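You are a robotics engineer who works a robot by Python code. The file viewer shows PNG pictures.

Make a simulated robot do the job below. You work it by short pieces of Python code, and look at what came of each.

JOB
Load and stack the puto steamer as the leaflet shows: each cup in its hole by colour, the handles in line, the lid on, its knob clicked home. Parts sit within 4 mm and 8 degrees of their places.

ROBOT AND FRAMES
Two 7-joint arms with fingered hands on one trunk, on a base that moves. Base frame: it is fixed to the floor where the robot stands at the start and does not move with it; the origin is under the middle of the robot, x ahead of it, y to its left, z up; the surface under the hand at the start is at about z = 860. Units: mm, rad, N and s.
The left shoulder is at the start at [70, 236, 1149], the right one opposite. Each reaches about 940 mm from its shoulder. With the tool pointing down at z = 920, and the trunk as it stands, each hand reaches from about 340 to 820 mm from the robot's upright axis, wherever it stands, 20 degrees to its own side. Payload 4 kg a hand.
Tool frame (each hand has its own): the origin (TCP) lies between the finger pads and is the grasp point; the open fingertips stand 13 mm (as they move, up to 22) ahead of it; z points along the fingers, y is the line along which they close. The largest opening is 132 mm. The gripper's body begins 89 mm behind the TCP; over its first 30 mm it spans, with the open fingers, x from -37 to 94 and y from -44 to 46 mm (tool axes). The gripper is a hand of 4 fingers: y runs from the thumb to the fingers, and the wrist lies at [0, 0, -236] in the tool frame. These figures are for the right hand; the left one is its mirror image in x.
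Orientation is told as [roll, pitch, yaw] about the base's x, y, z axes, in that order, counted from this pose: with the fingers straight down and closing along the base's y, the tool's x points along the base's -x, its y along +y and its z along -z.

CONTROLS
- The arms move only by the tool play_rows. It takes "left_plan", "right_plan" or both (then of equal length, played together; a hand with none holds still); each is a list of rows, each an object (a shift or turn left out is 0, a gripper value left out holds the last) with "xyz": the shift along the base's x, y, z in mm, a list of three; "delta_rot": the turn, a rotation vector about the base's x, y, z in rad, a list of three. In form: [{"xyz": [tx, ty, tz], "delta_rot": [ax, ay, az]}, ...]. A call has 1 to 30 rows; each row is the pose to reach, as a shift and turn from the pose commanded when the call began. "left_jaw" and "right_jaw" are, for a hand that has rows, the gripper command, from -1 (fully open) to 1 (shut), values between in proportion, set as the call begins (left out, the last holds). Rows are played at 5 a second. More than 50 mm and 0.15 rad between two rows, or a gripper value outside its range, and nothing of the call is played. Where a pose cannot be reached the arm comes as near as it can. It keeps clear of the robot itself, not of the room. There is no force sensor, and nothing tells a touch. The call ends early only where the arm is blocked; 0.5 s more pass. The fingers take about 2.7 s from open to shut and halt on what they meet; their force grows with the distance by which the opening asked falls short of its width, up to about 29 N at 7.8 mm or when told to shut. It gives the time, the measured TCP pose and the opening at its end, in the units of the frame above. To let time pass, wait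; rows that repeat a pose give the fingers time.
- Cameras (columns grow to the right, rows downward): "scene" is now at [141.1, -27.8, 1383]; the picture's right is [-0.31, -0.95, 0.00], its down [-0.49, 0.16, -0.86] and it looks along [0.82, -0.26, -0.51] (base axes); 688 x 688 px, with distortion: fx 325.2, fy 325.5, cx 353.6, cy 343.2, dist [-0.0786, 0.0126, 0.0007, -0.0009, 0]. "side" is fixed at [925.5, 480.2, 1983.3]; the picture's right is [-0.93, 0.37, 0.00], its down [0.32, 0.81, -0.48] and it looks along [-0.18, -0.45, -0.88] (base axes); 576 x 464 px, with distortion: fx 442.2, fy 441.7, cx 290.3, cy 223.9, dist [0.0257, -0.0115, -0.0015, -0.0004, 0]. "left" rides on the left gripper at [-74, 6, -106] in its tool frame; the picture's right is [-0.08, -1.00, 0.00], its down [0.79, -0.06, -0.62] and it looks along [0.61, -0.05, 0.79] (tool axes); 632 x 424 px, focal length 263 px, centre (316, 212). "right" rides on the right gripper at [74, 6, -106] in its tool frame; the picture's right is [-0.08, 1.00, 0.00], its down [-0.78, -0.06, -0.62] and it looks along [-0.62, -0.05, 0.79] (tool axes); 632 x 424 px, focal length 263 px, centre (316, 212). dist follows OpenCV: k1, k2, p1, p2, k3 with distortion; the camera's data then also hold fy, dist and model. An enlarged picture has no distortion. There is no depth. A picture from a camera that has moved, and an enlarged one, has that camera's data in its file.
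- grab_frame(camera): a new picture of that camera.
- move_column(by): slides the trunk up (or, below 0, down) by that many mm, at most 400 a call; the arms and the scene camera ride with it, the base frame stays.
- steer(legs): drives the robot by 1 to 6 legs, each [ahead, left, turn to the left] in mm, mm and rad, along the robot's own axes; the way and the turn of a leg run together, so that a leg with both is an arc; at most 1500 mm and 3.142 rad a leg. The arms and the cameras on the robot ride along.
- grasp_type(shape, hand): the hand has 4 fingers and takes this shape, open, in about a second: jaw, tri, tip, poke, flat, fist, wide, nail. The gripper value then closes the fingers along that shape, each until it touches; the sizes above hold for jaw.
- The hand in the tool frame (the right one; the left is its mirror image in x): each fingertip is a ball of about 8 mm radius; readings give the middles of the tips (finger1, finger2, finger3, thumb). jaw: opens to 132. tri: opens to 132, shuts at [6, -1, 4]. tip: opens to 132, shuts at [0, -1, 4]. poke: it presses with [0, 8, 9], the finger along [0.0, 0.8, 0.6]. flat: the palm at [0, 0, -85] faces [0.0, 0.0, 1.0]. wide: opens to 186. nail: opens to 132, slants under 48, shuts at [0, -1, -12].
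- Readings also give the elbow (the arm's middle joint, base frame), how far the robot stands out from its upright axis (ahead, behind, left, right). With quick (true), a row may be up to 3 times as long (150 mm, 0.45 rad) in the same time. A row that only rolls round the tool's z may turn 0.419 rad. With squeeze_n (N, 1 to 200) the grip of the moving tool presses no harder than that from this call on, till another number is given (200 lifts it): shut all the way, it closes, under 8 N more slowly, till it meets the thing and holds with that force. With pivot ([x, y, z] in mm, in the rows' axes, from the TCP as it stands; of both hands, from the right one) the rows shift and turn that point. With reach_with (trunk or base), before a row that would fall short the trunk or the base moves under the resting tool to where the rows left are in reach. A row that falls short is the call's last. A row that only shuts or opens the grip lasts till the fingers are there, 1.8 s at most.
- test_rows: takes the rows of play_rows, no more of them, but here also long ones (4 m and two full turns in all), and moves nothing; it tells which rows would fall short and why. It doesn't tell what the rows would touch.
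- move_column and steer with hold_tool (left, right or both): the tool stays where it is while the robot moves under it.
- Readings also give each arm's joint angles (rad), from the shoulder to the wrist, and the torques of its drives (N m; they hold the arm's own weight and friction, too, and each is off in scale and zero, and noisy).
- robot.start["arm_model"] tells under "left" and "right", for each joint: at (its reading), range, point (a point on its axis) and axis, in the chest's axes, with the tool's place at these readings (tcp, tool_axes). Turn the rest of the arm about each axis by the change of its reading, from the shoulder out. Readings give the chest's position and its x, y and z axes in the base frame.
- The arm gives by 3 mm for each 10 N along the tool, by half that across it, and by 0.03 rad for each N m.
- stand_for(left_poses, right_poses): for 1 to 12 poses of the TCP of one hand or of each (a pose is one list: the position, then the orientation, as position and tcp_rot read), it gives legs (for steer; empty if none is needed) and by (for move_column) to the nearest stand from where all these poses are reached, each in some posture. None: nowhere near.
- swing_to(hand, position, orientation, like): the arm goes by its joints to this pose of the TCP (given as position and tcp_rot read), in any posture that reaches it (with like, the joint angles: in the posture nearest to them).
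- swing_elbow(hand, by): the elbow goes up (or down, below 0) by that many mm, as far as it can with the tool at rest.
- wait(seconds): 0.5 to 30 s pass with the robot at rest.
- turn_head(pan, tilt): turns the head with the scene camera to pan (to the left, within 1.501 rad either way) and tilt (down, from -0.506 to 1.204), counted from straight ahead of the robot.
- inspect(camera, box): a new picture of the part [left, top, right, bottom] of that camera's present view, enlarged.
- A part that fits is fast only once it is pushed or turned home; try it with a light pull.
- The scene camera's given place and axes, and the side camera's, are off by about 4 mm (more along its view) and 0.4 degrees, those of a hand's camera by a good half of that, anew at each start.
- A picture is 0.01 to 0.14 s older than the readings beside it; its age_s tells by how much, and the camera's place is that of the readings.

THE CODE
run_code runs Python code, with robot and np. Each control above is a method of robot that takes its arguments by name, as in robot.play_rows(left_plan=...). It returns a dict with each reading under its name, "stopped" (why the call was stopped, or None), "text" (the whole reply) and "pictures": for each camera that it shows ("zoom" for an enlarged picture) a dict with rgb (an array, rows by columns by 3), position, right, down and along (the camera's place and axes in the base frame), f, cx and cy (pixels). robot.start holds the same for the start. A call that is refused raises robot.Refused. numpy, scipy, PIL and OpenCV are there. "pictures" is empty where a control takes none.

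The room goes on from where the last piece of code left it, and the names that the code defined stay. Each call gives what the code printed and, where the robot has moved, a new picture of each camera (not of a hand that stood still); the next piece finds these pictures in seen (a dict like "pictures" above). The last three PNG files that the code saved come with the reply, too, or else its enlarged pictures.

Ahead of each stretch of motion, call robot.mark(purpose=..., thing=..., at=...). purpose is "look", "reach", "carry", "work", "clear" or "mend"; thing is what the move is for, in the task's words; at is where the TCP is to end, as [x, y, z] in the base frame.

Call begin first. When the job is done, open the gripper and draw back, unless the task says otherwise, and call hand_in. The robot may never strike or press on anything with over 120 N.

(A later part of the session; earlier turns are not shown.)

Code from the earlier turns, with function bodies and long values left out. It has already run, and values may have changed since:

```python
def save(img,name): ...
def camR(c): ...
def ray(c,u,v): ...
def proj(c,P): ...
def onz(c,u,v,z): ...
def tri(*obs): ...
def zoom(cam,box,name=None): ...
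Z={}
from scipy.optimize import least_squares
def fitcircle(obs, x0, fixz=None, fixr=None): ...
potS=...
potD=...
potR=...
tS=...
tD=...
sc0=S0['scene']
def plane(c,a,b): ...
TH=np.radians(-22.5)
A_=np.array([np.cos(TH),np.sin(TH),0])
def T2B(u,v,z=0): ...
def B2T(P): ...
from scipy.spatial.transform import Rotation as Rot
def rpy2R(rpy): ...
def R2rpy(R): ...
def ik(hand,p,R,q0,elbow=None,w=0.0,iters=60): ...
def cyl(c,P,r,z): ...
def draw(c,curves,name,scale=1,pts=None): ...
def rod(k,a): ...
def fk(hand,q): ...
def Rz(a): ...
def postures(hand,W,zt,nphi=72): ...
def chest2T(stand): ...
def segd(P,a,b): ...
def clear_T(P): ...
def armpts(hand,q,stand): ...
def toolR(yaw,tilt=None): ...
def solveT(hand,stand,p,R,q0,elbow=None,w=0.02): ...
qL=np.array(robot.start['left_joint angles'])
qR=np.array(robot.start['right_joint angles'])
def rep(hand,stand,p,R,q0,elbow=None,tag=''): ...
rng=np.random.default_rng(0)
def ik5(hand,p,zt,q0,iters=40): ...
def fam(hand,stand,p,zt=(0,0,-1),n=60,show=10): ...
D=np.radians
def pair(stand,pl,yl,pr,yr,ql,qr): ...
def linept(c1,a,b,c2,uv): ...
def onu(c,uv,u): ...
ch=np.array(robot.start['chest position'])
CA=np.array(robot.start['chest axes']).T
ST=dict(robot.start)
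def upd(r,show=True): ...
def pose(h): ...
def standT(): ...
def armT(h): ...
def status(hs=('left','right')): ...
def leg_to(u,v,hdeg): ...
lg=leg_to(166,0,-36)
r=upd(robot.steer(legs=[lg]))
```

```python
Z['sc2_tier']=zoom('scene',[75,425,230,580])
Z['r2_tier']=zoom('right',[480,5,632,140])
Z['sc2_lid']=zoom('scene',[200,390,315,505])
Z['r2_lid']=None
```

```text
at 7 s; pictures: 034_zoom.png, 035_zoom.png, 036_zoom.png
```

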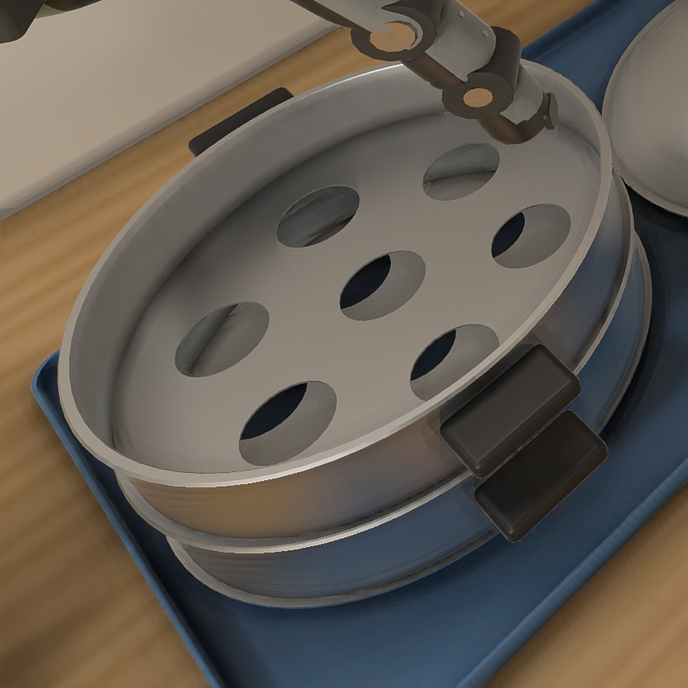

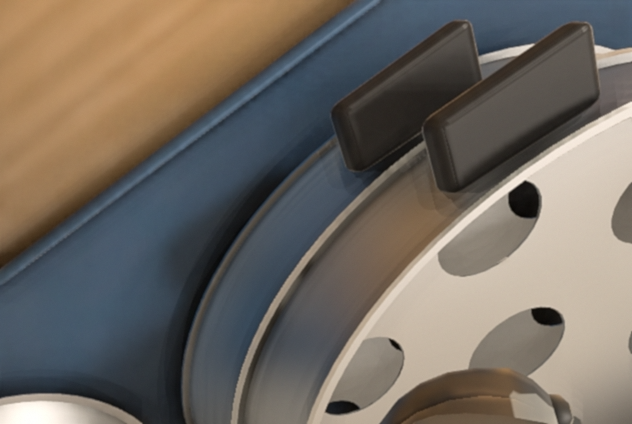

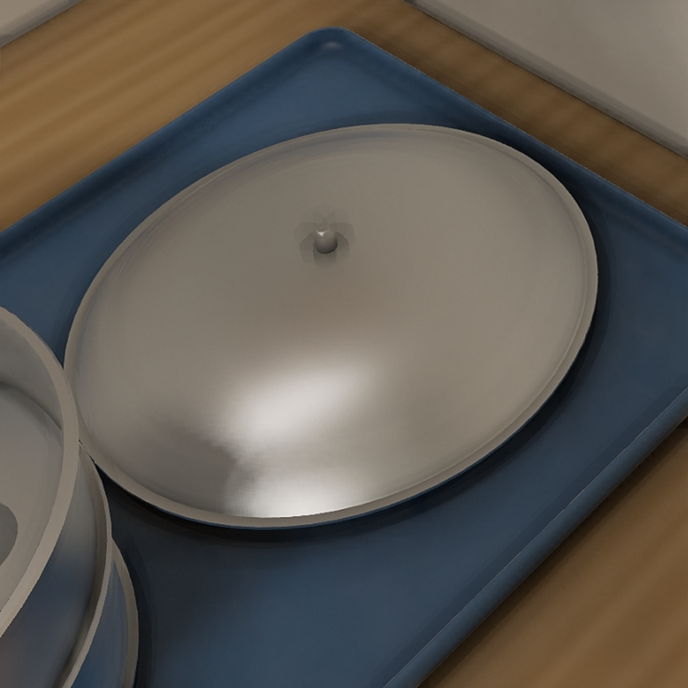

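```python
CAMS=['scene','side','left','right']
SIG={'scene':(4,4,6,.007,.007,.007),'side':(4,4,6,.007,.007,.007),'left':(2.2,2.2,3,.004,.004,.004),'right':(2.2,2.2,3,.004,.004,.004)}
CAL={k:np.zeros(6) for k in CAMS}
def corr(c,name,e=None,od=None):
    e=CAL[name] if e is None else e
    R=camR(c).T; U,_,Vt=np.linalg.svd(R); R=U@Vt
    p=np.array(c['position'],float)+R@e[:3]; R=R@Rot.from_rotvec(e[3:]).as_matrix()
    if od is not None:
        o,(dx,dy,dh)=od; Q=Rz(dh); p=Q@(p-o)+o+np.array([dx,dy,0]); R=Q@R
    d=dict(c); d.update(position=p,right=R[:,0],down=R[:,1],along=R[:,2]); return d
OBS=[]  # (point name, cam name, stand id, picture, u, v, sigma mm)
STANDS={0:np.array([0,0,0.]),1:np.array([152.8,-66.9,0])}
def add(cam,sid,pic,d,sig=0.6):
    pic={k:v for k,v in pic.items() if k!='rgb'}
    for n,(u,v) in d.items(): OBS.append((n,cam,sid,pic,u,v,sig))
def BA(cur,odo=(3,3,.004),verbose=True):
    names=sorted({o[0] for o in OBS}); names=[n for n in names if sum(o[0]==n for o in OBS)>1]
    obs=[o for o in OBS if o[0] in names]
    X0=np.array([tri(*[(o[3],o[4],o[5]) for o in obs if o[0]==n])[0] for n in names])
    sids=sorted(STANDS); groups={}
    for o in obs: groups.setdefault(id(o[3]),[]).append(o)
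    def un(x):
        cal={k:x[6*i:6*i+6]*np.array(SIG[k]) for i,k in enumerate(CAMS)}
        od={s:x[24+3*i:27+3*i]*np.array(odo) for i,s in enumerate(sids)}
        return cal,od,X0+x[24+3*len(sids):].reshape(-1,3)
    def res(x,full=False):
        cal,od,X=un(x); out=[x[:24+3*len(sids)],od[cur]/np.array(odo)*100]; info=[]
        for g in groups.values():
            cam,sid,pic=g[0][1:4]
            c=corr(pic,cam,cal[cam],None if cam=='side' else (STANDS[sid],od[sid]))
            P=X[[names.index(o[0]) for o in g]]; dep=(P-c['position'])@c['along']
            e=(proj(c,P)-np.array([o[4:6] for o in g]))*(dep/c['f'])[:,None]
            out.append((e/np.array([o[6] for o in g])[:,None]).ravel()); info.append((cam,sid,np.sqrt((e**2).sum(1))))
        return info if full else np.concatenate(out)
    s=least_squares(res,np.zeros(24+3*len(sids)+X0.size),loss='soft_l1',f_scale=2.5)
    cal,od,X=un(s.x); CAL.update(cal)
    if verbose:
        for k in CAMS: print(k,cal[k][:3],np.degrees(cal[k][3:]).round(2).tolist())
        for k in sids: print('stand',k,od[k][:2],round(np.degrees(od[k][2]),2))
        for cam,sid,e in res(s.x,True): print('  res',cam,sid,e)
    return dict(zip(names,X))
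add('scene',0,Z['sc_tier'],{'a_c':(314,283),'a_0':(285,207),'a_300':(419,250),'a_240':(461,332),'a_60':(178,238),'stud_x':(0,0)}); OBS.pop()
add('side',0,Z['si_tier'],{'a_c':(281,270),'a_0':(191,270),'a_300':(240,213),'a_240':(329,213),'a_60':(232,329),'a_180':(371,271),'a_120':(324,329.5),'stud':(296,67)})
add('right',0,Z['r_tier'],{'a_c':(332,249),'a_300':(250,266),'a_240':(233,184),'a_180':(323,164)})
add('scene',0,Z['sc_lid'],{'stud':(330,259)},1.2)
add('scene',1,Z['sc2_lid'],{'stud':(324.5,235)},1.2)
add('scene',1,Z['sc2_tier'],{'a_c':(382.5,285.5),'a_0':(318,216.5),'a_300':(461,172),'a_240':(531,236),'a_60':(222,339.5),'a_120':(287.5,423.5)})
add('right',1,Z['r2_tier'],{'a_180':(489.5,228.5),'a_c':(517,347)},1.2)
add('scene',0,Z['sc_cups'],{'Y1':(352,177),'W1':(268,294)},0.8)
add('side',0,Z['si_tray'],{'Y1':(245,53),'W1':(319,55)},0.8)
add('scene',0,Z['sc_pot'],{'ph1':(660,289),'ph2':(644,345),'ph3':(78,196),'ph4':(34,245)},1.5)
add('side',0,Z['si_pot'],{'ph1':(299,22),'ph2':(371,33),'ph3':(176,404),'ph4':(255,417)},1.5)
add('right',0,Z['r_pot'],{'ph1':(75,180),'ph2':(104,122),'ph3':(503,351),'ph4':(546,307)},1.5)
X=BA(1)
for k,v in X.items(): print(k,B2T(v))
```

```text
scene [-0.2  1.4  2.7] [0.02, 0.15, -0.42]
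side [1.3 0.7 1.1] [-0.37, 0.22, -0.03]
left [-0.  0. -0.] [0.0, -0.0, 0.0]
right [-0.1  1.  -0.4] [-0.07, 0.15, 0.2]
stand 0 [0.8 0.3] 0.02
stand 1 [-0. -0.] -0.0
  res scene 0 [0.  0.4 0.  0.1 0.4]
  res side 0 [0.1 0.3 0.3 0.2 0.3 0.2 0.1 0.3]
  res right 0 [0.2 0.4 0.1 0.2]
  res scene 0 [0.7]
  res scene 1 [0.8]
  res scene 1 [0.1 0.1 0.2 0.1 0.1 0.1]
  res right 1 [0.4 0.3]
  res scene 0 [0.  0.2]
  res side 0 [0.  0.3]
  res scene 0 [0.7 1.1 0.9 0.1]
  res side 0 [0.5 0.4 0.3 0.3]
  res right 0 [1.2 0.8 0.8 0.2]
W1 [923.3 391.4 897.2]
Y1 [990.1 390.5 897.7]
a_0 [ 855.7 -189.6  936.9]
a_120 [ 755.8 -133.1  938. ]
a_180 [ 724.1 -190.7  936.9]
a_240 [ 757.  -247.4  937.5]
a_300 [ 823.4 -246.9  936.7]
a_60 [ 821.8 -132.5  937.5]
a_c [ 789.8 -190.   937.2]
ph1 [821.5 -22.7 928.9]
ph2 [776.5 -14.1 931.1]
ph3 [873.  248.8 930.1]
ph4 [827.8 256.9 931.3]
stud [ 791.4 -425.   917. ]
at 7 s; pictures: none, as the robot has not moved
```

```python
C=lambda key,name: corr(Z[key],name)
print('tier rim',(lambda r:(B2T([r[0][0],r[0][1],r[0][2]]),r[0][3],r[1]))(fitcircle([(C('sc_tier','scene'),tS),(C('si_tier','side'),tD),(C('sc2_tier','scene'),[(66,385),(100,268),(190,160),(300,97),(400,68),(560,85),(606,170),(570,270),(490,362),(380,438),(270,475),(170,480),(95,447)])],[660,-480,970,110])))
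print('pot rim',(lambda r:(B2T([r[0][0],r[0][1],r[0][2]]),r[0][3],r[1]))(fitcircle([(C('sc_pot','scene'),potS),(C('si_pot','side'),potD),(C('r_pot','right'),potR)],[800,-200,945,110])))
def circT(c,u,v,z,r,n=73):
    a=np.linspace(0,2*np.pi,n); return proj(c,np.array([T2B(u+r*np.cos(t),v+r*np.sin(t),z) for t in a]))
def handleT(c,u,v,ang,z,r0=108,r1=140,w=48):
    e=np.array([np.cos(ang),np.sin(ang)]);t=np.array([-e[1],e[0]]);o=np.array([u,v])
    pts=[o+r0*e+w/2*t,o+r1*e+w/2*t,o+r1*e-w/2*t,o+r0*e-w/2*t]
    return proj(c,np.array([T2B(p[0],p[1],z) for p in pts]))
for i,(k,n) in enumerate([('sc2_tier','scene'),('r2_tier','right'),('sc_tier','scene')]):
    c=C(k,n); u,v,an=789.8,-190,D(0.45)
    draw(c,[circT(c,u,v,973,112),handleT(c,u,v,an,966),handleT(c,u,v,an+np.pi,966),handleT(c,u,v,an+np.pi,956),circT(c,u,v,923,112),circT(c,u,v,873,112)],'o%d.png'%i,scale=1.5)
```

```text
tier rim (array([ 790.4, -189.4,  975. ]), np.float64(109.31119877239406), 1.6146296532445084)
pot rim (array([824.6, 117.1, 943.7]), np.float64(109.63909144880938), 0.9823033848908113)
at 7 s; pictures: o0.png, o1.png, o2.png
```

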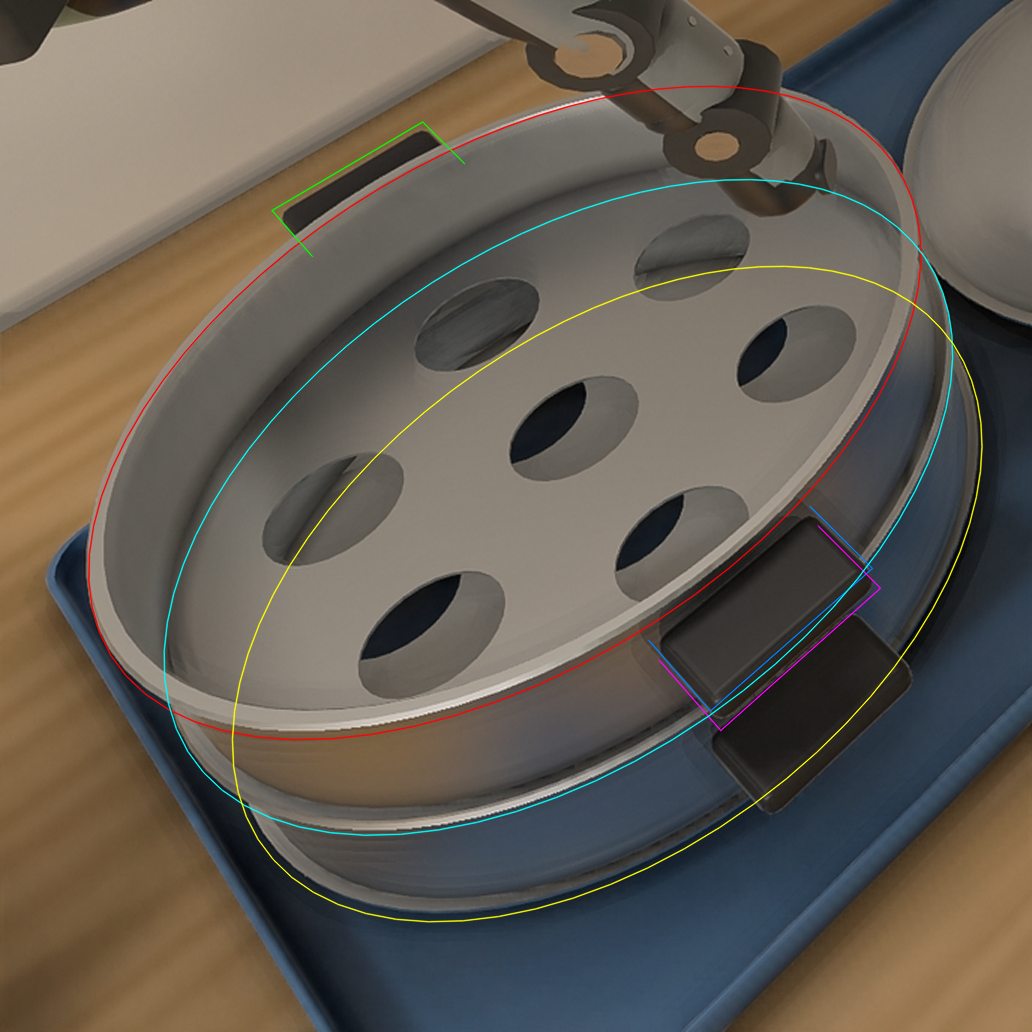

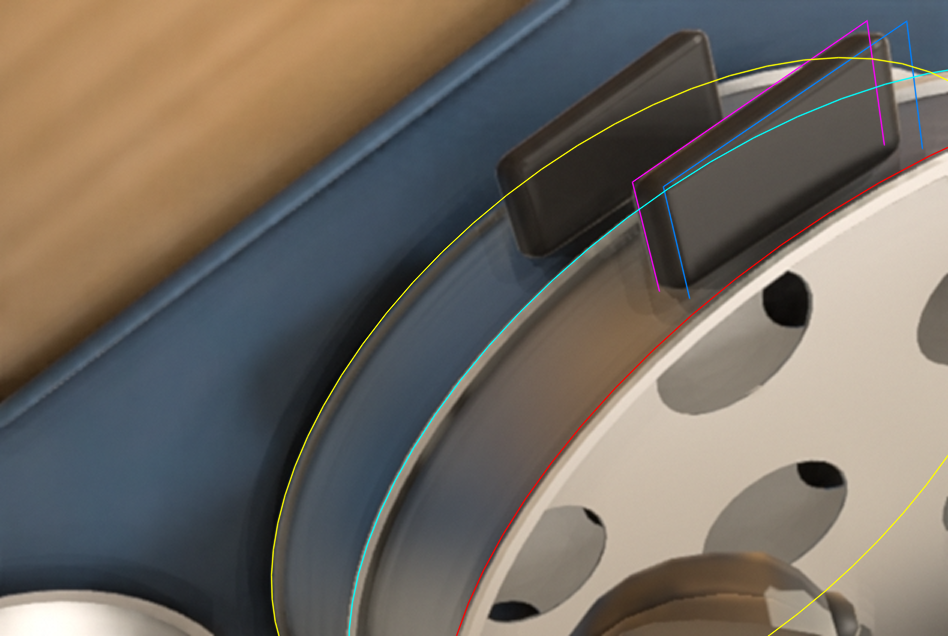

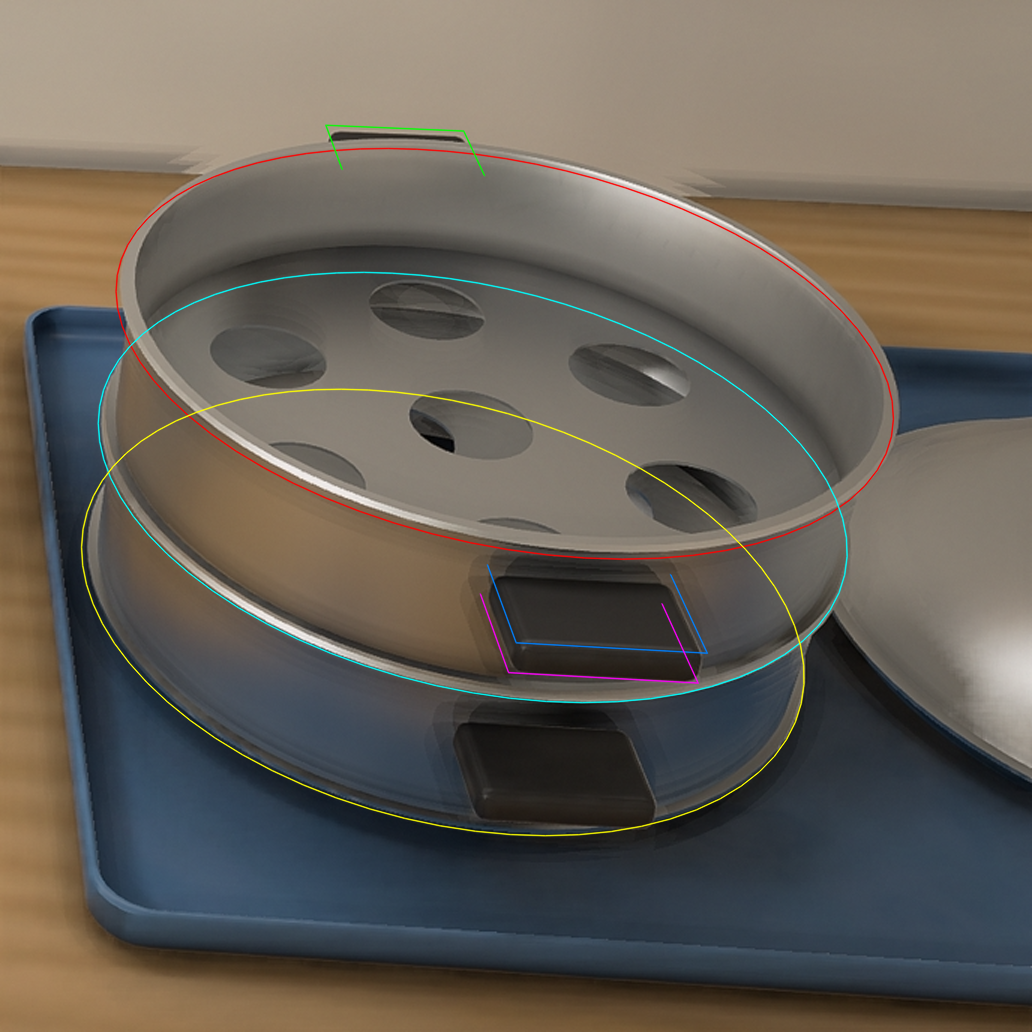

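```python
from scipy.spatial.transform import Slerp
RT=Rz(TH)
def poseT(h):
    p,R=pose(h); return B2T(p),RT.T@R
def jaw(o): return float(np.clip(1-o/66.,-1,1))
def dense(wps,blend=40):
    # wps: list of (p,R or None); rounded polyline, orientation spread over the way between given ones
    P=[np.array(w[0],float) for w in wps]; out=[P[0]]; idx=[0]
    for i in range(1,len(P)-1):
        a,b=P[i-1]-P[i],P[i+1]-P[i]; bl=wps[i][2] if len(wps[i])>2 else blend
        la,lb=np.linalg.norm(a),np.linalg.norm(b)
        s=P[i]+a/max(la,1e-9)*min(bl,la*(0.9 if i==1 else .5)); e=P[i]+b/max(lb,1e-9)*min(bl,lb*(0.9 if i==len(P)-2 else .5))
        out+=list(np.linspace(out[-1],s,20)[1:]); t=np.linspace(0,1,21)[1:,None]
        idx.append(len(out)+9); out+=list((1-t)**2*s+2*t*(1-t)*P[i]+t**2*e)
    out+=list(np.linspace(out[-1],P[-1],20)[1:]); idx.append(len(out)-1); out=np.array(out)
    s=np.r_[0,np.cumsum(np.linalg.norm(np.diff(out,axis=0),axis=1)+1e-6)]
    ks=[(s[i],w[1]) for i,w in zip(idx,wps) if w[1] is not None]
    Rs=Slerp([k[0] for k in ks],Rot.from_matrix([k[1] for k in ks]))(np.clip(s,ks[0][0],ks[-1][0]))
    da=np.r_[0,(Rs[1:]*Rs[:-1].inv()).magnitude()]
    return out,Rs,np.r_[0,np.diff(s)],da
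def timed(wps,vmax=44,wmax=0.135,v0=14,v1=8,acc=14,blend=40):
    out,Rs,ds,da=dense(wps,blend)
    # resample finely
    c=np.maximum(ds,da*vmax/wmax); S=np.cumsum(c); g=np.linspace(0,S[-1],400)
    v=np.minimum(vmax,np.minimum(np.sqrt(v0**2+2*acc*g),np.sqrt(v1**2+2*acc*(S[-1]-g))))
    T=np.r_[0,np.cumsum(np.diff(g)/(0.5*(v[1:]+v[:-1])))]
    sl=Slerp(S+np.arange(len(S))*1e-9,Rs)
    def at(f):
        x=np.interp(f*T[-1],T,g); return np.array([np.interp(x,S,out[:,k]) for k in range(3)]),sl(np.clip(x,0,S[-1])).as_matrix()
    return at,T[-1]
def mkrows(start,poses):
    p0,R0_=start
    return [{'xyz':(RT@(p-p0)).round(2).tolist(),'delta_rot':(RT@Rot.from_matrix(R@R0_.T).as_rotvec()).round(4).tolist()} for p,R in poses]
def simulate(h,poses,st=None,q=None):
    st=st or standT(); q=np.array(ST[h+'_joint angles']) if q is None else q; m=[1e9]*3; emax=0; arms=[]
    for p,R in poses:
        q,ep,er=solveT(h,st,p,R,q); P=armpts(h,q,st); arms.append(P)
        m=[min(a,b.min()) for a,b in zip(m,clear_T(P))]; emax=max(emax,ep)
    print('  sim',h,'leaf %.0f shelf %.0f wall %.0f err %.0f'%(*m,emax),'q end',np.round(q,2).tolist()); return arms
def plan(paths,hold=0,n=None,start=None,**kw):
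    fs={};N=1;st={}
    for h,w in paths.items():
        st[h]=(start or {}).get(h) or poseT(h); fs[h],T=timed([st[h]]+list(w),**kw); N=max(N,int(np.ceil(T)))
    N=n or N
    ps={h:[f((i+1)/N) for i in range(N)] for h,f in fs.items()}
    for h in ps: ps[h]+= [ps[h][-1]]*hold
    return {'poses':ps,'rows':{h+'_plan':mkrows(st[h],ps[h]) for h in ps}}
def check(pl):
    arms={h:simulate(h,p) for h,p in pl['poses'].items()}
    if len(arms)==2: print('  arm gap %.0f'%min(np.linalg.norm(a[:,None]-b[None],axis=2).min() for a,b in zip(arms['left'],arms['right'])))
    t=robot.test_rows(**pl['rows'])['text']; print('  rows',len(list(pl['rows'].values())[0]),t.split('\n')[0] if t.startswith('every') else t)
    return t.startswith('every')
def play(pl,**kw):
    r=upd(robot.play_rows(**pl['rows'],**kw)); return r
Y=lambda d: toolR(D(d))
tc=np.array([789.9,-189.9]); an=0.45; e=np.array([np.cos(D(an)),np.sin(D(an))])
gl=tc+127*e; gr=tc-127*e
pl=plan({'left':[((790,-170,1045),None,80),((*gl,1005),Y(an))],'right':[((600,-300,1100),None,80),((*gr,1005),Y(an))]})
check(pl)
```

```text
sim left leaf 358 shelf 104 wall 155 err 0 q end [1.83, 0.16, -2.57, 0.62, -1.16, 0.91, -1.98]
  sim right leaf 503 shelf 259 wall 141 err 0 q end [2.08, -0.33, -2.18, 1.26, -0.94, 0.68, 1.02]
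  arm gap 130
  rows 11 every row is in reach
at 7 s; pictures: scene, side
```

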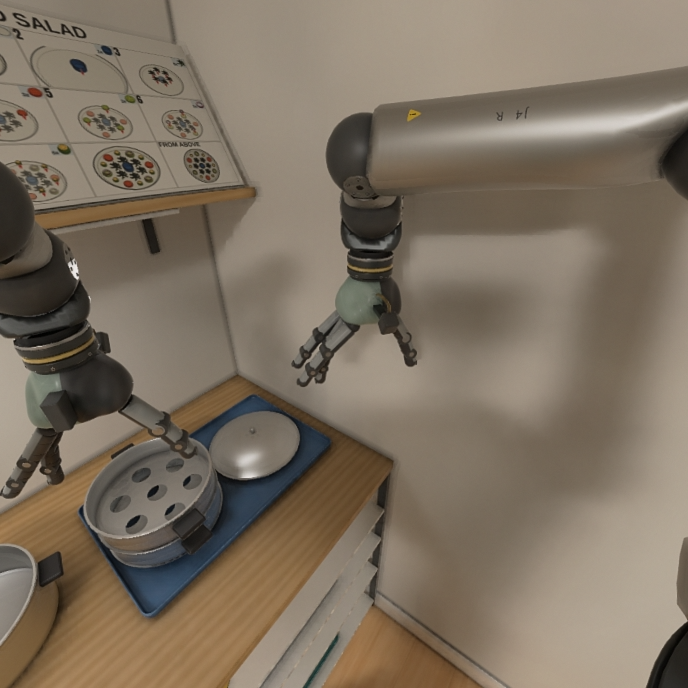

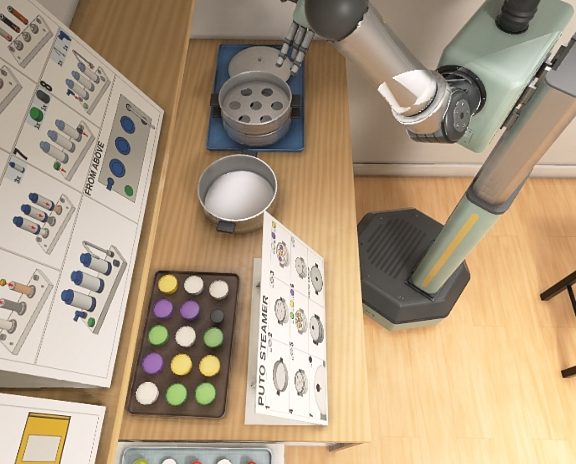

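```python
robot.mark(purpose='reach',thing='first tier, by its two handles',at=T2B(*gr,973).round().tolist())
r=play(pl,left_jaw=jaw(68),right_jaw=jaw(68)); status(); print(ST['left_fingertips'],ST['right_fingertips'])
```

```text
t 10.9 stand u 167 v -3 h -36.3 chest 1270
  left [ 915.2 -190.3 1005.3] rpyT [0.2 0.2 0.2] open 68.1 q [1.86, 0.2, -2.48, 0.69, -1.2, 0.82, -1.99] elb [ 668.  -14. 1344.] leaf 360 shelf 109 wall 158
  right [ 661.8 -189.9 1005.2] rpyT [0.1 0.2 0.2] open 67.8 q [2.09, -0.3, -2.14, 1.31, -0.96, 0.65, 1.04] elb [ 398. -303. 1415.] leaf 503 shelf 261 wall 285
[[-23.3, 102.5, -11.5], [0.1, 41.5, 5.6], [23.3, 103.3, -11.5], [0.3, -44.8, 3.7]] [[23.0, 102.1, -11.7], [-0.3, 42.0, 4.9], [-22.9, 101.6, -11.7], [0.3, -43.0, 2.6]]
at 11 s; pictures: scene, right, left, side
```

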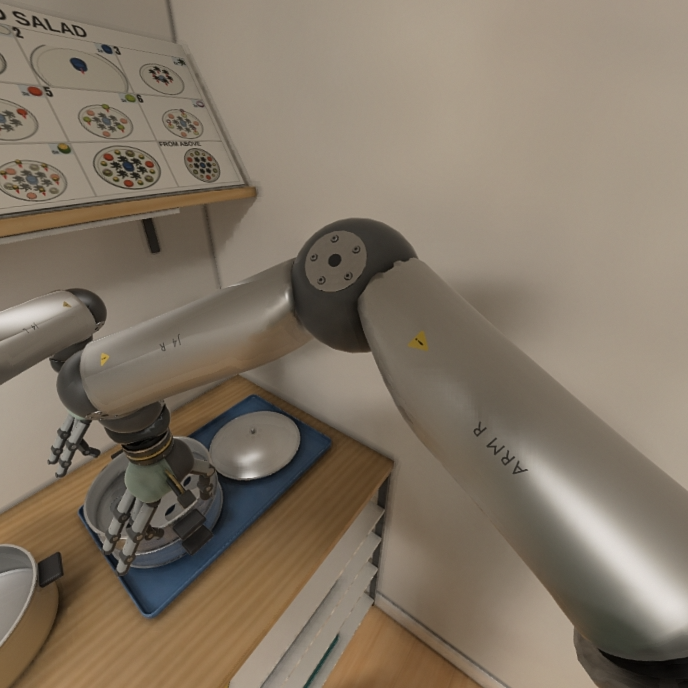

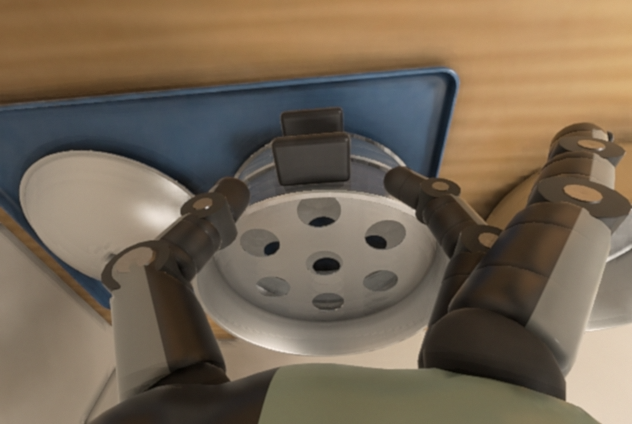

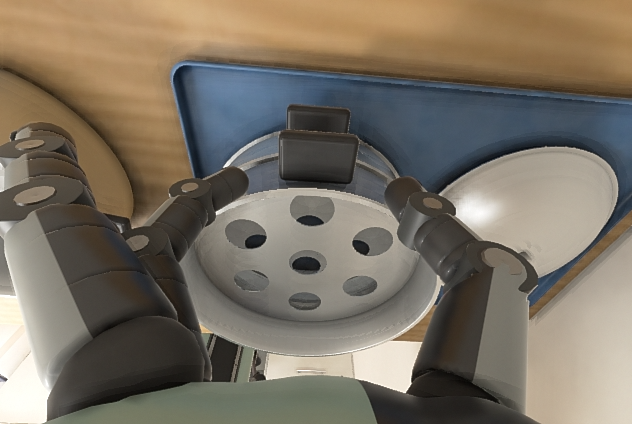

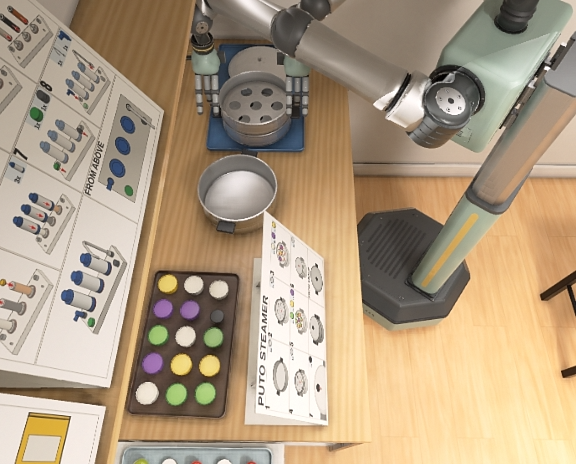

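```python
from scipy.ndimage import map_coordinates, gaussian_filter
def edgefit(c,Pc,r,dr=3.0,n=60,fixr=False,sig=1.0,iters=2,sign=0,mask=None,color=True):
    img=c['rgb'].astype(float); img=np.stack([gaussian_filter(img[...,k],sig) for k in range(3)],-1)
    Pc=np.array(Pc,float); a=np.linspace(0,2*np.pi,n,endpoint=False)
    if mask is not None: a=a[mask(a)]
    E=np.stack([np.cos(a),np.sin(a),0*a],1)
    for it in range(iters):
        ts=np.linspace(-dr,dr,41); P=Pc+E[:,None]*(r+ts)[None,:,None]
        uv=proj(c,P.reshape(-1,3)); ok=((uv>1)&(uv<np.array(img.shape[1::-1])-2)).all(1).reshape(len(a),-1).all(1)
        V=np.stack([map_coordinates(img[...,k],[uv[:,1],uv[:,0]],order=1,mode='nearest') for k in range(3)],-1).reshape(len(a),-1,3)
        G=np.gradient(V,axis=1); g=np.linalg.norm(G,axis=2) if sign==0 else sign*G.sum(2)
        j=g[:,1:-1].argmax(1)+1; w=g[np.arange(len(a)),j]; I=np.arange(len(a))
        den=g[I,j-1]-2*w+g[I,j+1]; off=np.where(den<-1e-9,0.5*(g[I,j-1]-g[I,j+1])/np.minimum(den,-1e-9),0)
        t=ts[j]+np.clip(off,-1,1)*(ts[1]-ts[0]); ok&=(j>1)&(j<39)&(w>0.25*np.median(w))
        if ok.sum()<6: return Pc,r,0,9,np.zeros((0,2))
        M=E[ok][:,:2] if fixr else np.c_[E[ok][:,:2],np.ones(ok.sum())]; tt=t[ok]; best=None
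        for k in range(150):
            id_=rng.choice(len(tt),M.shape[1],replace=False)
            try: x=np.linalg.solve(M[id_],tt[id_])
            except: continue
            sc=np.minimum(np.abs(M@x-tt),0.45).sum()
            if best is None or sc<best[0]: best=(sc,x)
        inl=np.abs(M@best[1]-tt)<0.45; x=np.linalg.lstsq(M[inl],tt[inl],rcond=None)[0]
        pts=proj(c,Pc+E[ok][inl]*(r+tt[inl])[:,None]); rms=np.sqrt(np.mean((M[inl]@x-tt[inl])**2))
        Pc=Pc+np.r_[x[:2],0]; r=r if fixr else r+x[2]; dr=max(1.5,dr*0.6)
    return Pc,r,inl.sum()/len(a),rms,pts
def zoomat(cam,P,rad,pic=None):
    pic=pic or robot.grab_frame(camera=cam)['pictures'][cam]
    c=corr(pic,cam); uv=proj(c,P)[0]; dep=(np.array(P)-c['position'])@c['along']; hw=rad*c['f']/dep
    H,W=pic['rgb'].shape[:2]; hx=hw*W/min(W,H); hy=hw*H/min(W,H)
    box=[max(0,uv[0]-hx),max(0,uv[1]-hy),min(W,uv[0]+hx),min(H,uv[1]+hy)]
    return zoom(cam,box)
HOLES={'c':(0,0),**{str(a):(66.,a) for a in range(0,360,60)}}
def holesT(u,v,an,z): return {k:np.array([u+r*np.cos(D(a+an)),v+r*np.sin(D(a+an)),z]) for k,(r,a) in HOLES.items()}
def measure_holes(zp,cam,u,v,an,z,name=None,dr=3.5,minq=0.45):
    c=corr(zp,cam); out={};px={};allp=[]
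    for k,p in holesT(u,v,an,z).items():
        Pc,r,q,rms,pts=edgefit(c,T2B(*p),18.3,dr=dr)
        print('   ',cam,k,B2T(Pc)[:2],'d',(B2T(Pc)-p)[:2],'r %.1f q %.2f rms %.2f'%(r,q,rms))
        if q>minq and abs(r-18.3)<1: out[k]=B2T(Pc); px[k]=tuple(proj(c,Pc)[0]); allp+=list(pts)
    if name: draw(c,[],name,scale=1.5,pts=allp)
    return out,px
for cam in ('left','right'):
    Z[cam+'_a']=zp=zoomat(cam,T2B(*tc,937.2),115,seen[cam]) if cam in seen else zoomat(cam,T2B(*tc,937.2),115)
    o,px=measure_holes(zp,cam,*tc,an,937.2,'o_%s.png'%cam); Z[cam+'_apx']=px
```

```text
left c [ 787.2 -190.9] d [-2.7 -1. ] r 18.7 q 0.68 rms 0.13
    left 0 [ 854.2 -190.4] d [-1.7 -1. ] r 18.7 q 0.53 rms 0.09
    left 60 [ 820.8 -133. ] d [-1.6 -0.5] r 18.4 q 0.80 rms 0.16
    left 120 [ 754.3 -133.3] d [-2.2 -0.3] r 18.0 q 0.65 rms 0.19
    left 180 [ 720.2 -191.4] d [-3.7 -1. ] r 18.6 q 0.67 rms 0.16
    left 240 [ 754.3 -249. ] d [-3.  -1.7] r 18.5 q 0.75 rms 0.18
    left 300 [ 821.3 -248.6] d [-2.1 -1.8] r 18.6 q 0.93 rms 0.16
    right c [ 787.2 -191.9] d [-2.7 -2. ] r 18.2 q 0.77 rms 0.17
    right 0 [ 852.4 -191.1] d [-3.5 -1.7] r 17.4 q 0.85 rms 0.21
    right 60 [ 819.4 -134.2] d [-3.  -1.7] r 17.8 q 0.68 rms 0.18
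    right 120 [ 754.2 -135.1] d [-2.3 -2.1] r 18.4 q 0.78 rms 0.12
    right 180 [ 721.5 -192.5] d [-2.4 -2.1] r 18.4 q 0.60 rms 0.14
    right 240 [ 754.9 -249.2] d [-2.4 -1.9] r 18.3 q 0.90 rms 0.15
    right 300 [ 820.  -248.1] d [-3.3 -1.3] r 17.7 q 0.75 rms 0.21
at 11 s; pictures: o_left.png, o_right.png
```

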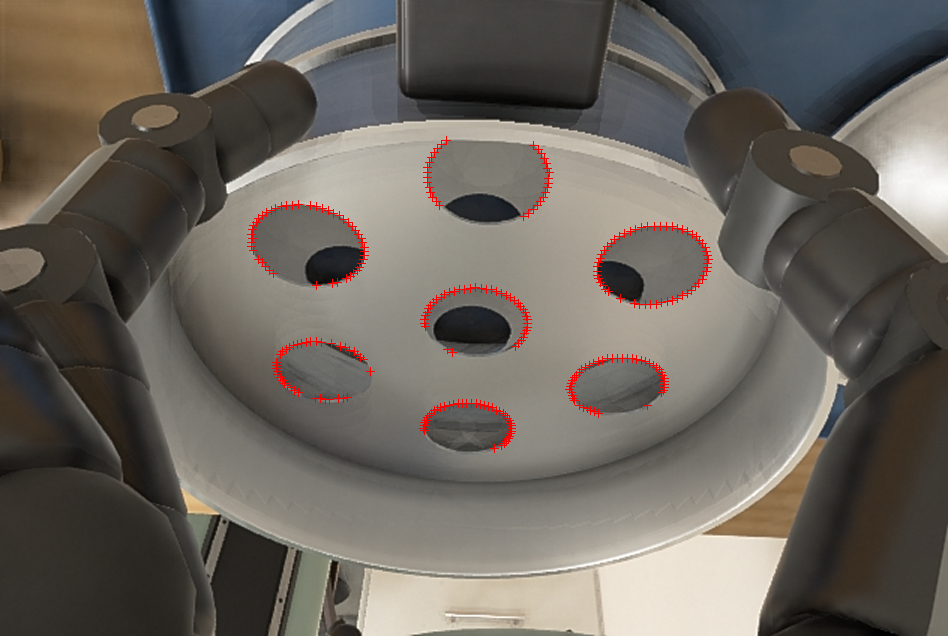

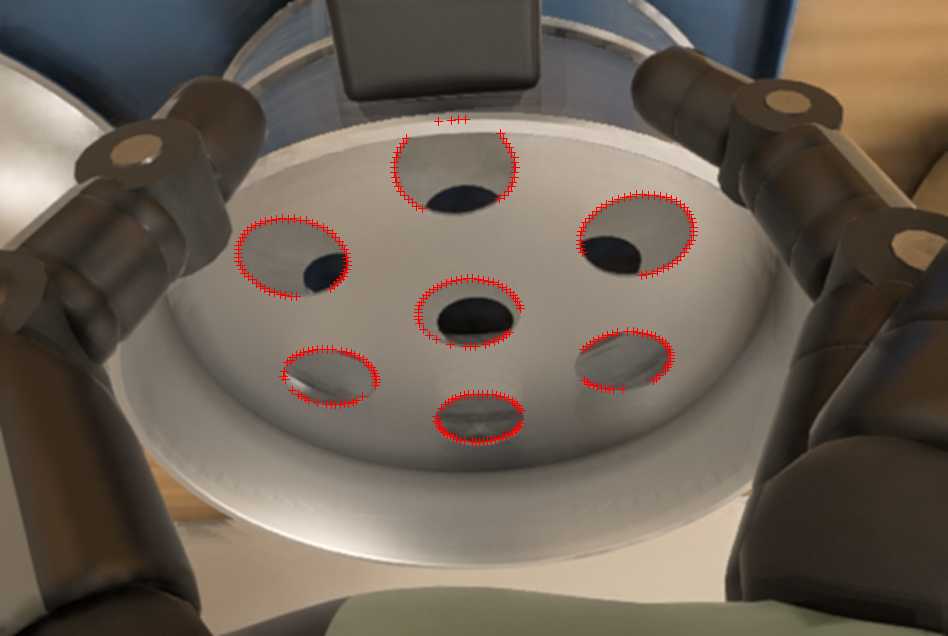

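```python
def tipsB(h):
    p,R=pose(h); return np.array(ST[h+'_fingertips'])@R.T+p
def ball(c,Pc,r,n=49):
    a=np.linspace(0,2*np.pi,n); d=Pc-c['position'];L=np.linalg.norm(d);d=d/L;e1=np.cross(d,[0.1,0.2,1]);e1/=np.linalg.norm(e1);e2=np.cross(d,e1)
    return proj(c,Pc+r/np.sqrt(1-(r/L)**2)*(np.cos(a)[:,None]*e1+np.sin(a)[:,None]*e2))
for cam in ('left','right'):
    add(cam,1,Z[cam+'_a'],{'a_'+k:v for k,v in Z[cam+'_apx'].items()},0.5)
    zp=zoom(cam,[190,110,450,260]); Z[cam+'_tips']=zp; c=corr(zp,cam,np.zeros(6)); T=tipsB(cam)
    draw(c,[ball(c,T[1],8),ball(c,T[3],8)],'o_%s.png'%cam,scale=2)
X=BA(1)
for k,v in X.items(): print(k,B2T(v))
```

```text
scene [0.7 0.7 4.1] [0.07, 0.14, -0.48]
side [0.8 0.9 1.1] [-0.3, 0.25, -0.01]
left [ 0.9 -0.4  1.5] [0.04, 0.05, -0.12]
right [-0.   2.8 -0.1] [-0.07, 0.05, 0.12]
stand 0 [-2.   0.8] -0.03
stand 1 [ 0. -0.] 0.0
  res scene 0 [0.  0.4 0.1 0.  0.4]
  res side 0 [0.1 0.3 0.4 0.3 0.5 0.3 0.5 0.4]
  res right 0 [0.3 0.5 0.3 0.4]
  res scene 0 [0.7]
  res scene 1 [0.8]
  res scene 1 [0.1 0.  0.2 0.2 0.2 0.1]
  res right 1 [0.6 0.2]
  res scene 0 [0.1 0.2]
  res side 0 [0.1 0.2]
  res scene 0 [0.8 1.3 1.2 0.4]
  res side 0 [0.6 0.3 0.3 0.1]
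  res right 0 [1.3 1.  1.1 0.3]
  res left 1 [0.1 0.1 0.2 0.3 0.3 0.2 0.2]
  res right 1 [0.2 0.1 0.2 0.1 0.3 0.1 0.2]
W1 [923.3 389.8 897.1]
Y1 [990.2 388.9 897.7]
a_0 [ 855.2 -191.5  937.4]
a_120 [ 756.  -135.3  937.6]
a_180 [ 723.6 -192.7  937.7]
a_240 [ 756.9 -249.6  937.8]
a_300 [ 822.9 -248.9  937.4]
a_60 [ 821.8 -134.6  937.5]
a_c [ 789.4 -192.1  937.7]
ph1 [821.4 -24.5 929.2]
ph2 [776.2 -15.8 931.3]
ph3 [872.8 247.3 930.3]
ph4 [827.7 255.4 931.4]
stud [ 791.  -426.9  917.9]
at 11 s; pictures: o_left.png, o_right.png
```

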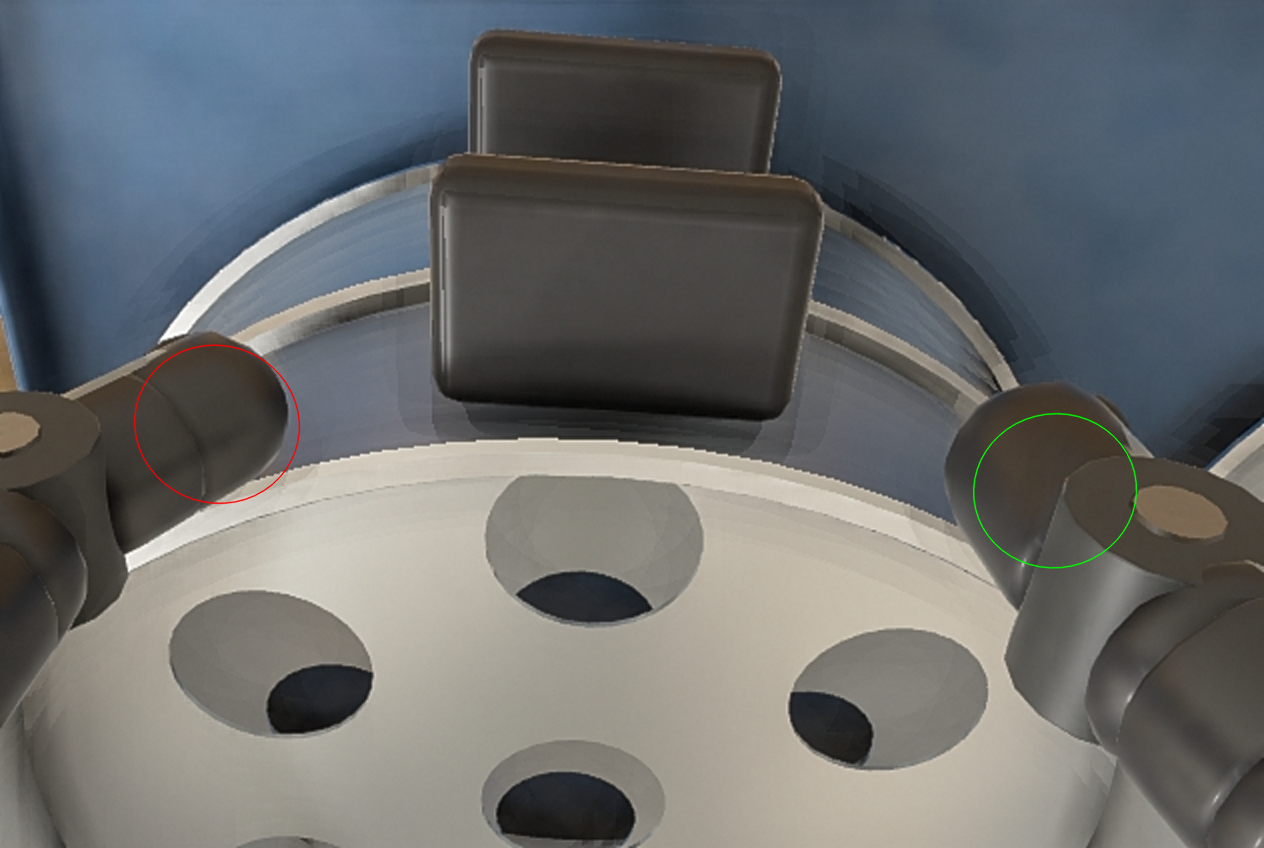

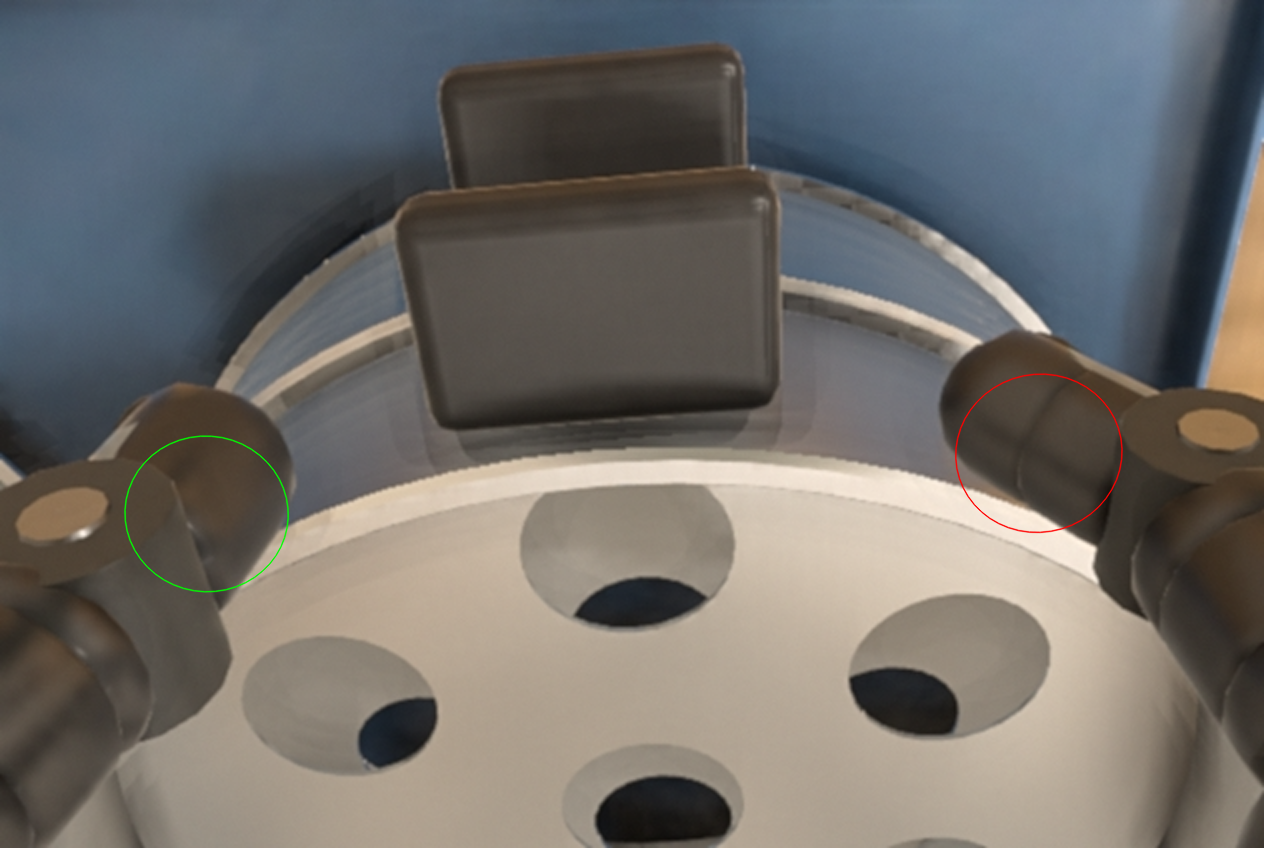

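```python
KNOWN=[]
def addtip(h,zp,tip,uv,sig=0.8):
    p,R=pose(h); KNOWN.append((h,{k:v for k,v in zp.items() if k!='rgb'},R@np.array(tip,float)+p,np.array(uv,float),sig))
addtip('left',Z['left_tips'],(0,41.8,5.2),(209/2-.25,414/2-.25)); addtip('left',Z['left_tips'],(0,-44,3.8),(1040/2-.25,478/2-.25),1.2)
addtip('right',Z['right_tips'],(0,42,5),(1021/2-.25,411/2-.25)); addtip('right',Z['right_tips'],(0,-43.5,3.5),(198/2-.25,478/2-.25),1.2)
def BA(cur,odo=(3,3,.004),verbose=True):
    names=sorted({o[0] for o in OBS}); names=[n for n in names if sum(o[0]==n for o in OBS)>1]
    obs=[o for o in OBS if o[0] in names]
    X0=np.array([tri(*[(o[3],o[4],o[5]) for o in obs if o[0]==n])[0] for n in names])
    sids=sorted(STANDS); groups={}
    for o in obs: groups.setdefault(id(o[3]),[]).append(o)
    G=[(g[0][1],g[0][2],g[0][3],[names.index(o[0]) for o in g],np.array([o[4:6] for o in g]),np.array([o[6] for o in g])) for g in groups.values()]
    def un(x):
        cal={k:x[6*i:6*i+6]*np.array(SIG[k]) for i,k in enumerate(CAMS)}
        od={s:x[24+3*i:27+3*i]*np.array(odo) for i,s in enumerate(sids)}
        return cal,od,X0+x[24+3*len(sids):].reshape(-1,3)
    def res(x,full=False):
        cal,od,X=un(x); out=[x[:24+3*len(sids)],od[cur]/np.array(odo)*100]; info=[]
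        for cam,sid,pic,ix,uv,sg in G:
            c=corr(pic,cam,cal[cam],None if cam=='side' else (STANDS[sid],od[sid]))
            P=X[ix]; dep=(P-c['position'])@c['along']
            e=(proj(c,P)-uv)*(dep/c['f'])[:,None]
            out.append((e/sg[:,None]).ravel()); info.append((cam,sid,np.sqrt((e**2).sum(1))))
        for cam,pic,P,uv,sg in KNOWN:
            c=corr(pic,cam,cal[cam]); e=(proj(c,P)[0]-uv)*((P-c['position'])@c['along'])/c['f']; out.append(e/sg); info.append((cam,'tip',e))
        return info if full else np.concatenate(out)
    s=least_squares(res,np.zeros(24+3*len(sids)+X0.size),loss='soft_l1',f_scale=2.5)
    cal,od,X=un(s.x); CAL.update(cal); globals()['OD']=od
    if verbose:
        for k in CAMS: print(k,cal[k][:3],np.degrees(cal[k][3:]).round(2).tolist())
        for k in sids: print('stand',k,od[k][:2],round(np.degrees(od[k][2]),2))
        if verbose>1:
            for cam,sid,e in res(s.x,True): print('  res',cam,sid,e)
    return dict(zip(names,X))
X=BA(1,verbose=2)
def fit_tier(pts):
    ks=[k for k in pts]; P=np.array([pts[k] for k in ks]); M=np.array([[HOLES[k][0]*np.cos(D(HOLES[k][1])),HOLES[k][0]*np.sin(D(HOLES[k][1]))] for k in ks])
    pc,mc=P[:,:2].mean(0),M.mean(0); a=P[:,:2]-pc; b=M-mc
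    an=np.arctan2((b[:,0]*a[:,1]-b[:,1]*a[:,0]).sum(),(a*b).sum()); Q=Rz(an)[:2,:2]; c=pc-Q@mc
    return c,np.degrees(an),P[:,2].mean(),np.abs(M@Q.T+c-P[:,:2]).max(),np.sqrt((a**2).sum()/(b**2).sum())
ft=fit_tier({k[2:]:B2T(v) for k,v in X.items() if k.startswith('a_')}); print(ft)
tc,an=ft[0],ft[1]
for cam in ('left','right'):
    c=corr(Z[cam+'_tips'],cam); a=D(an)+(0 if cam=='left' else np.pi)
    draw(c,[handleT(c,*tc,a,966,r1=139,w=46),handleT(c,*tc,a,956,r1=139,w=46),circT(c,*tc,976,112),circT(c,*tc,976,107),handleT(c,*tc,a,916,r1=139,w=46)],'o_%s.png'%cam,scale=2)
```

```text
scene [0.5 0.1 3.1] [0.1, 0.12, -0.5]
side [1.  0.9 0.8] [-0.27, 0.26, -0.03]
left [0.4 0.9 0.6] [0.03, 0.01, -0.12]
right [ 0.7  3.7 -1.5] [-0.03, 0.06, 0.1]
stand 0 [-1.7  0.8] -0.03
stand 1 [ 0. -0.] -0.0
  res scene 0 [0.1 0.5 0.1 0.  0.4]
  res side 0 [0.1 0.4 0.4 0.3 0.5 0.3 0.5 0.4]
  res right 0 [0.3 0.6 0.3 0.4]
  res scene 0 [0.8]
  res scene 1 [0.8]
  res scene 1 [0.1 0.  0.2 0.2 0.2 0.1]
  res right 1 [0.8 0.4]
  res scene 0 [0.1 0.3]
  res side 0 [0.1 0.3]
  res scene 0 [0.8 1.3 1.1 0.3]
  res side 0 [0.6 0.3 0.3 0.1]
  res right 0 [1.3 1.  1.1 0.3]
  res left 1 [0.1 0.1 0.2 0.3 0.3 0.2 0.2]
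  res right 1 [0.2 0.1 0.2 0.1 0.3 0.1 0.2]
  res left tip [-0.   0.2]
  res left tip [0.5 0.2]
  res right tip [0.3 0.2]
  res right tip [ 0.4 -0.2]
(array([ 789. , -191.4]), np.float64(0.5376216443081222), np.float64(939.2807639684987), np.float64(0.23547583123956883), np.float64(0.9980428775214493))
at 11 s; pictures: o_left.png, o_right.png
```

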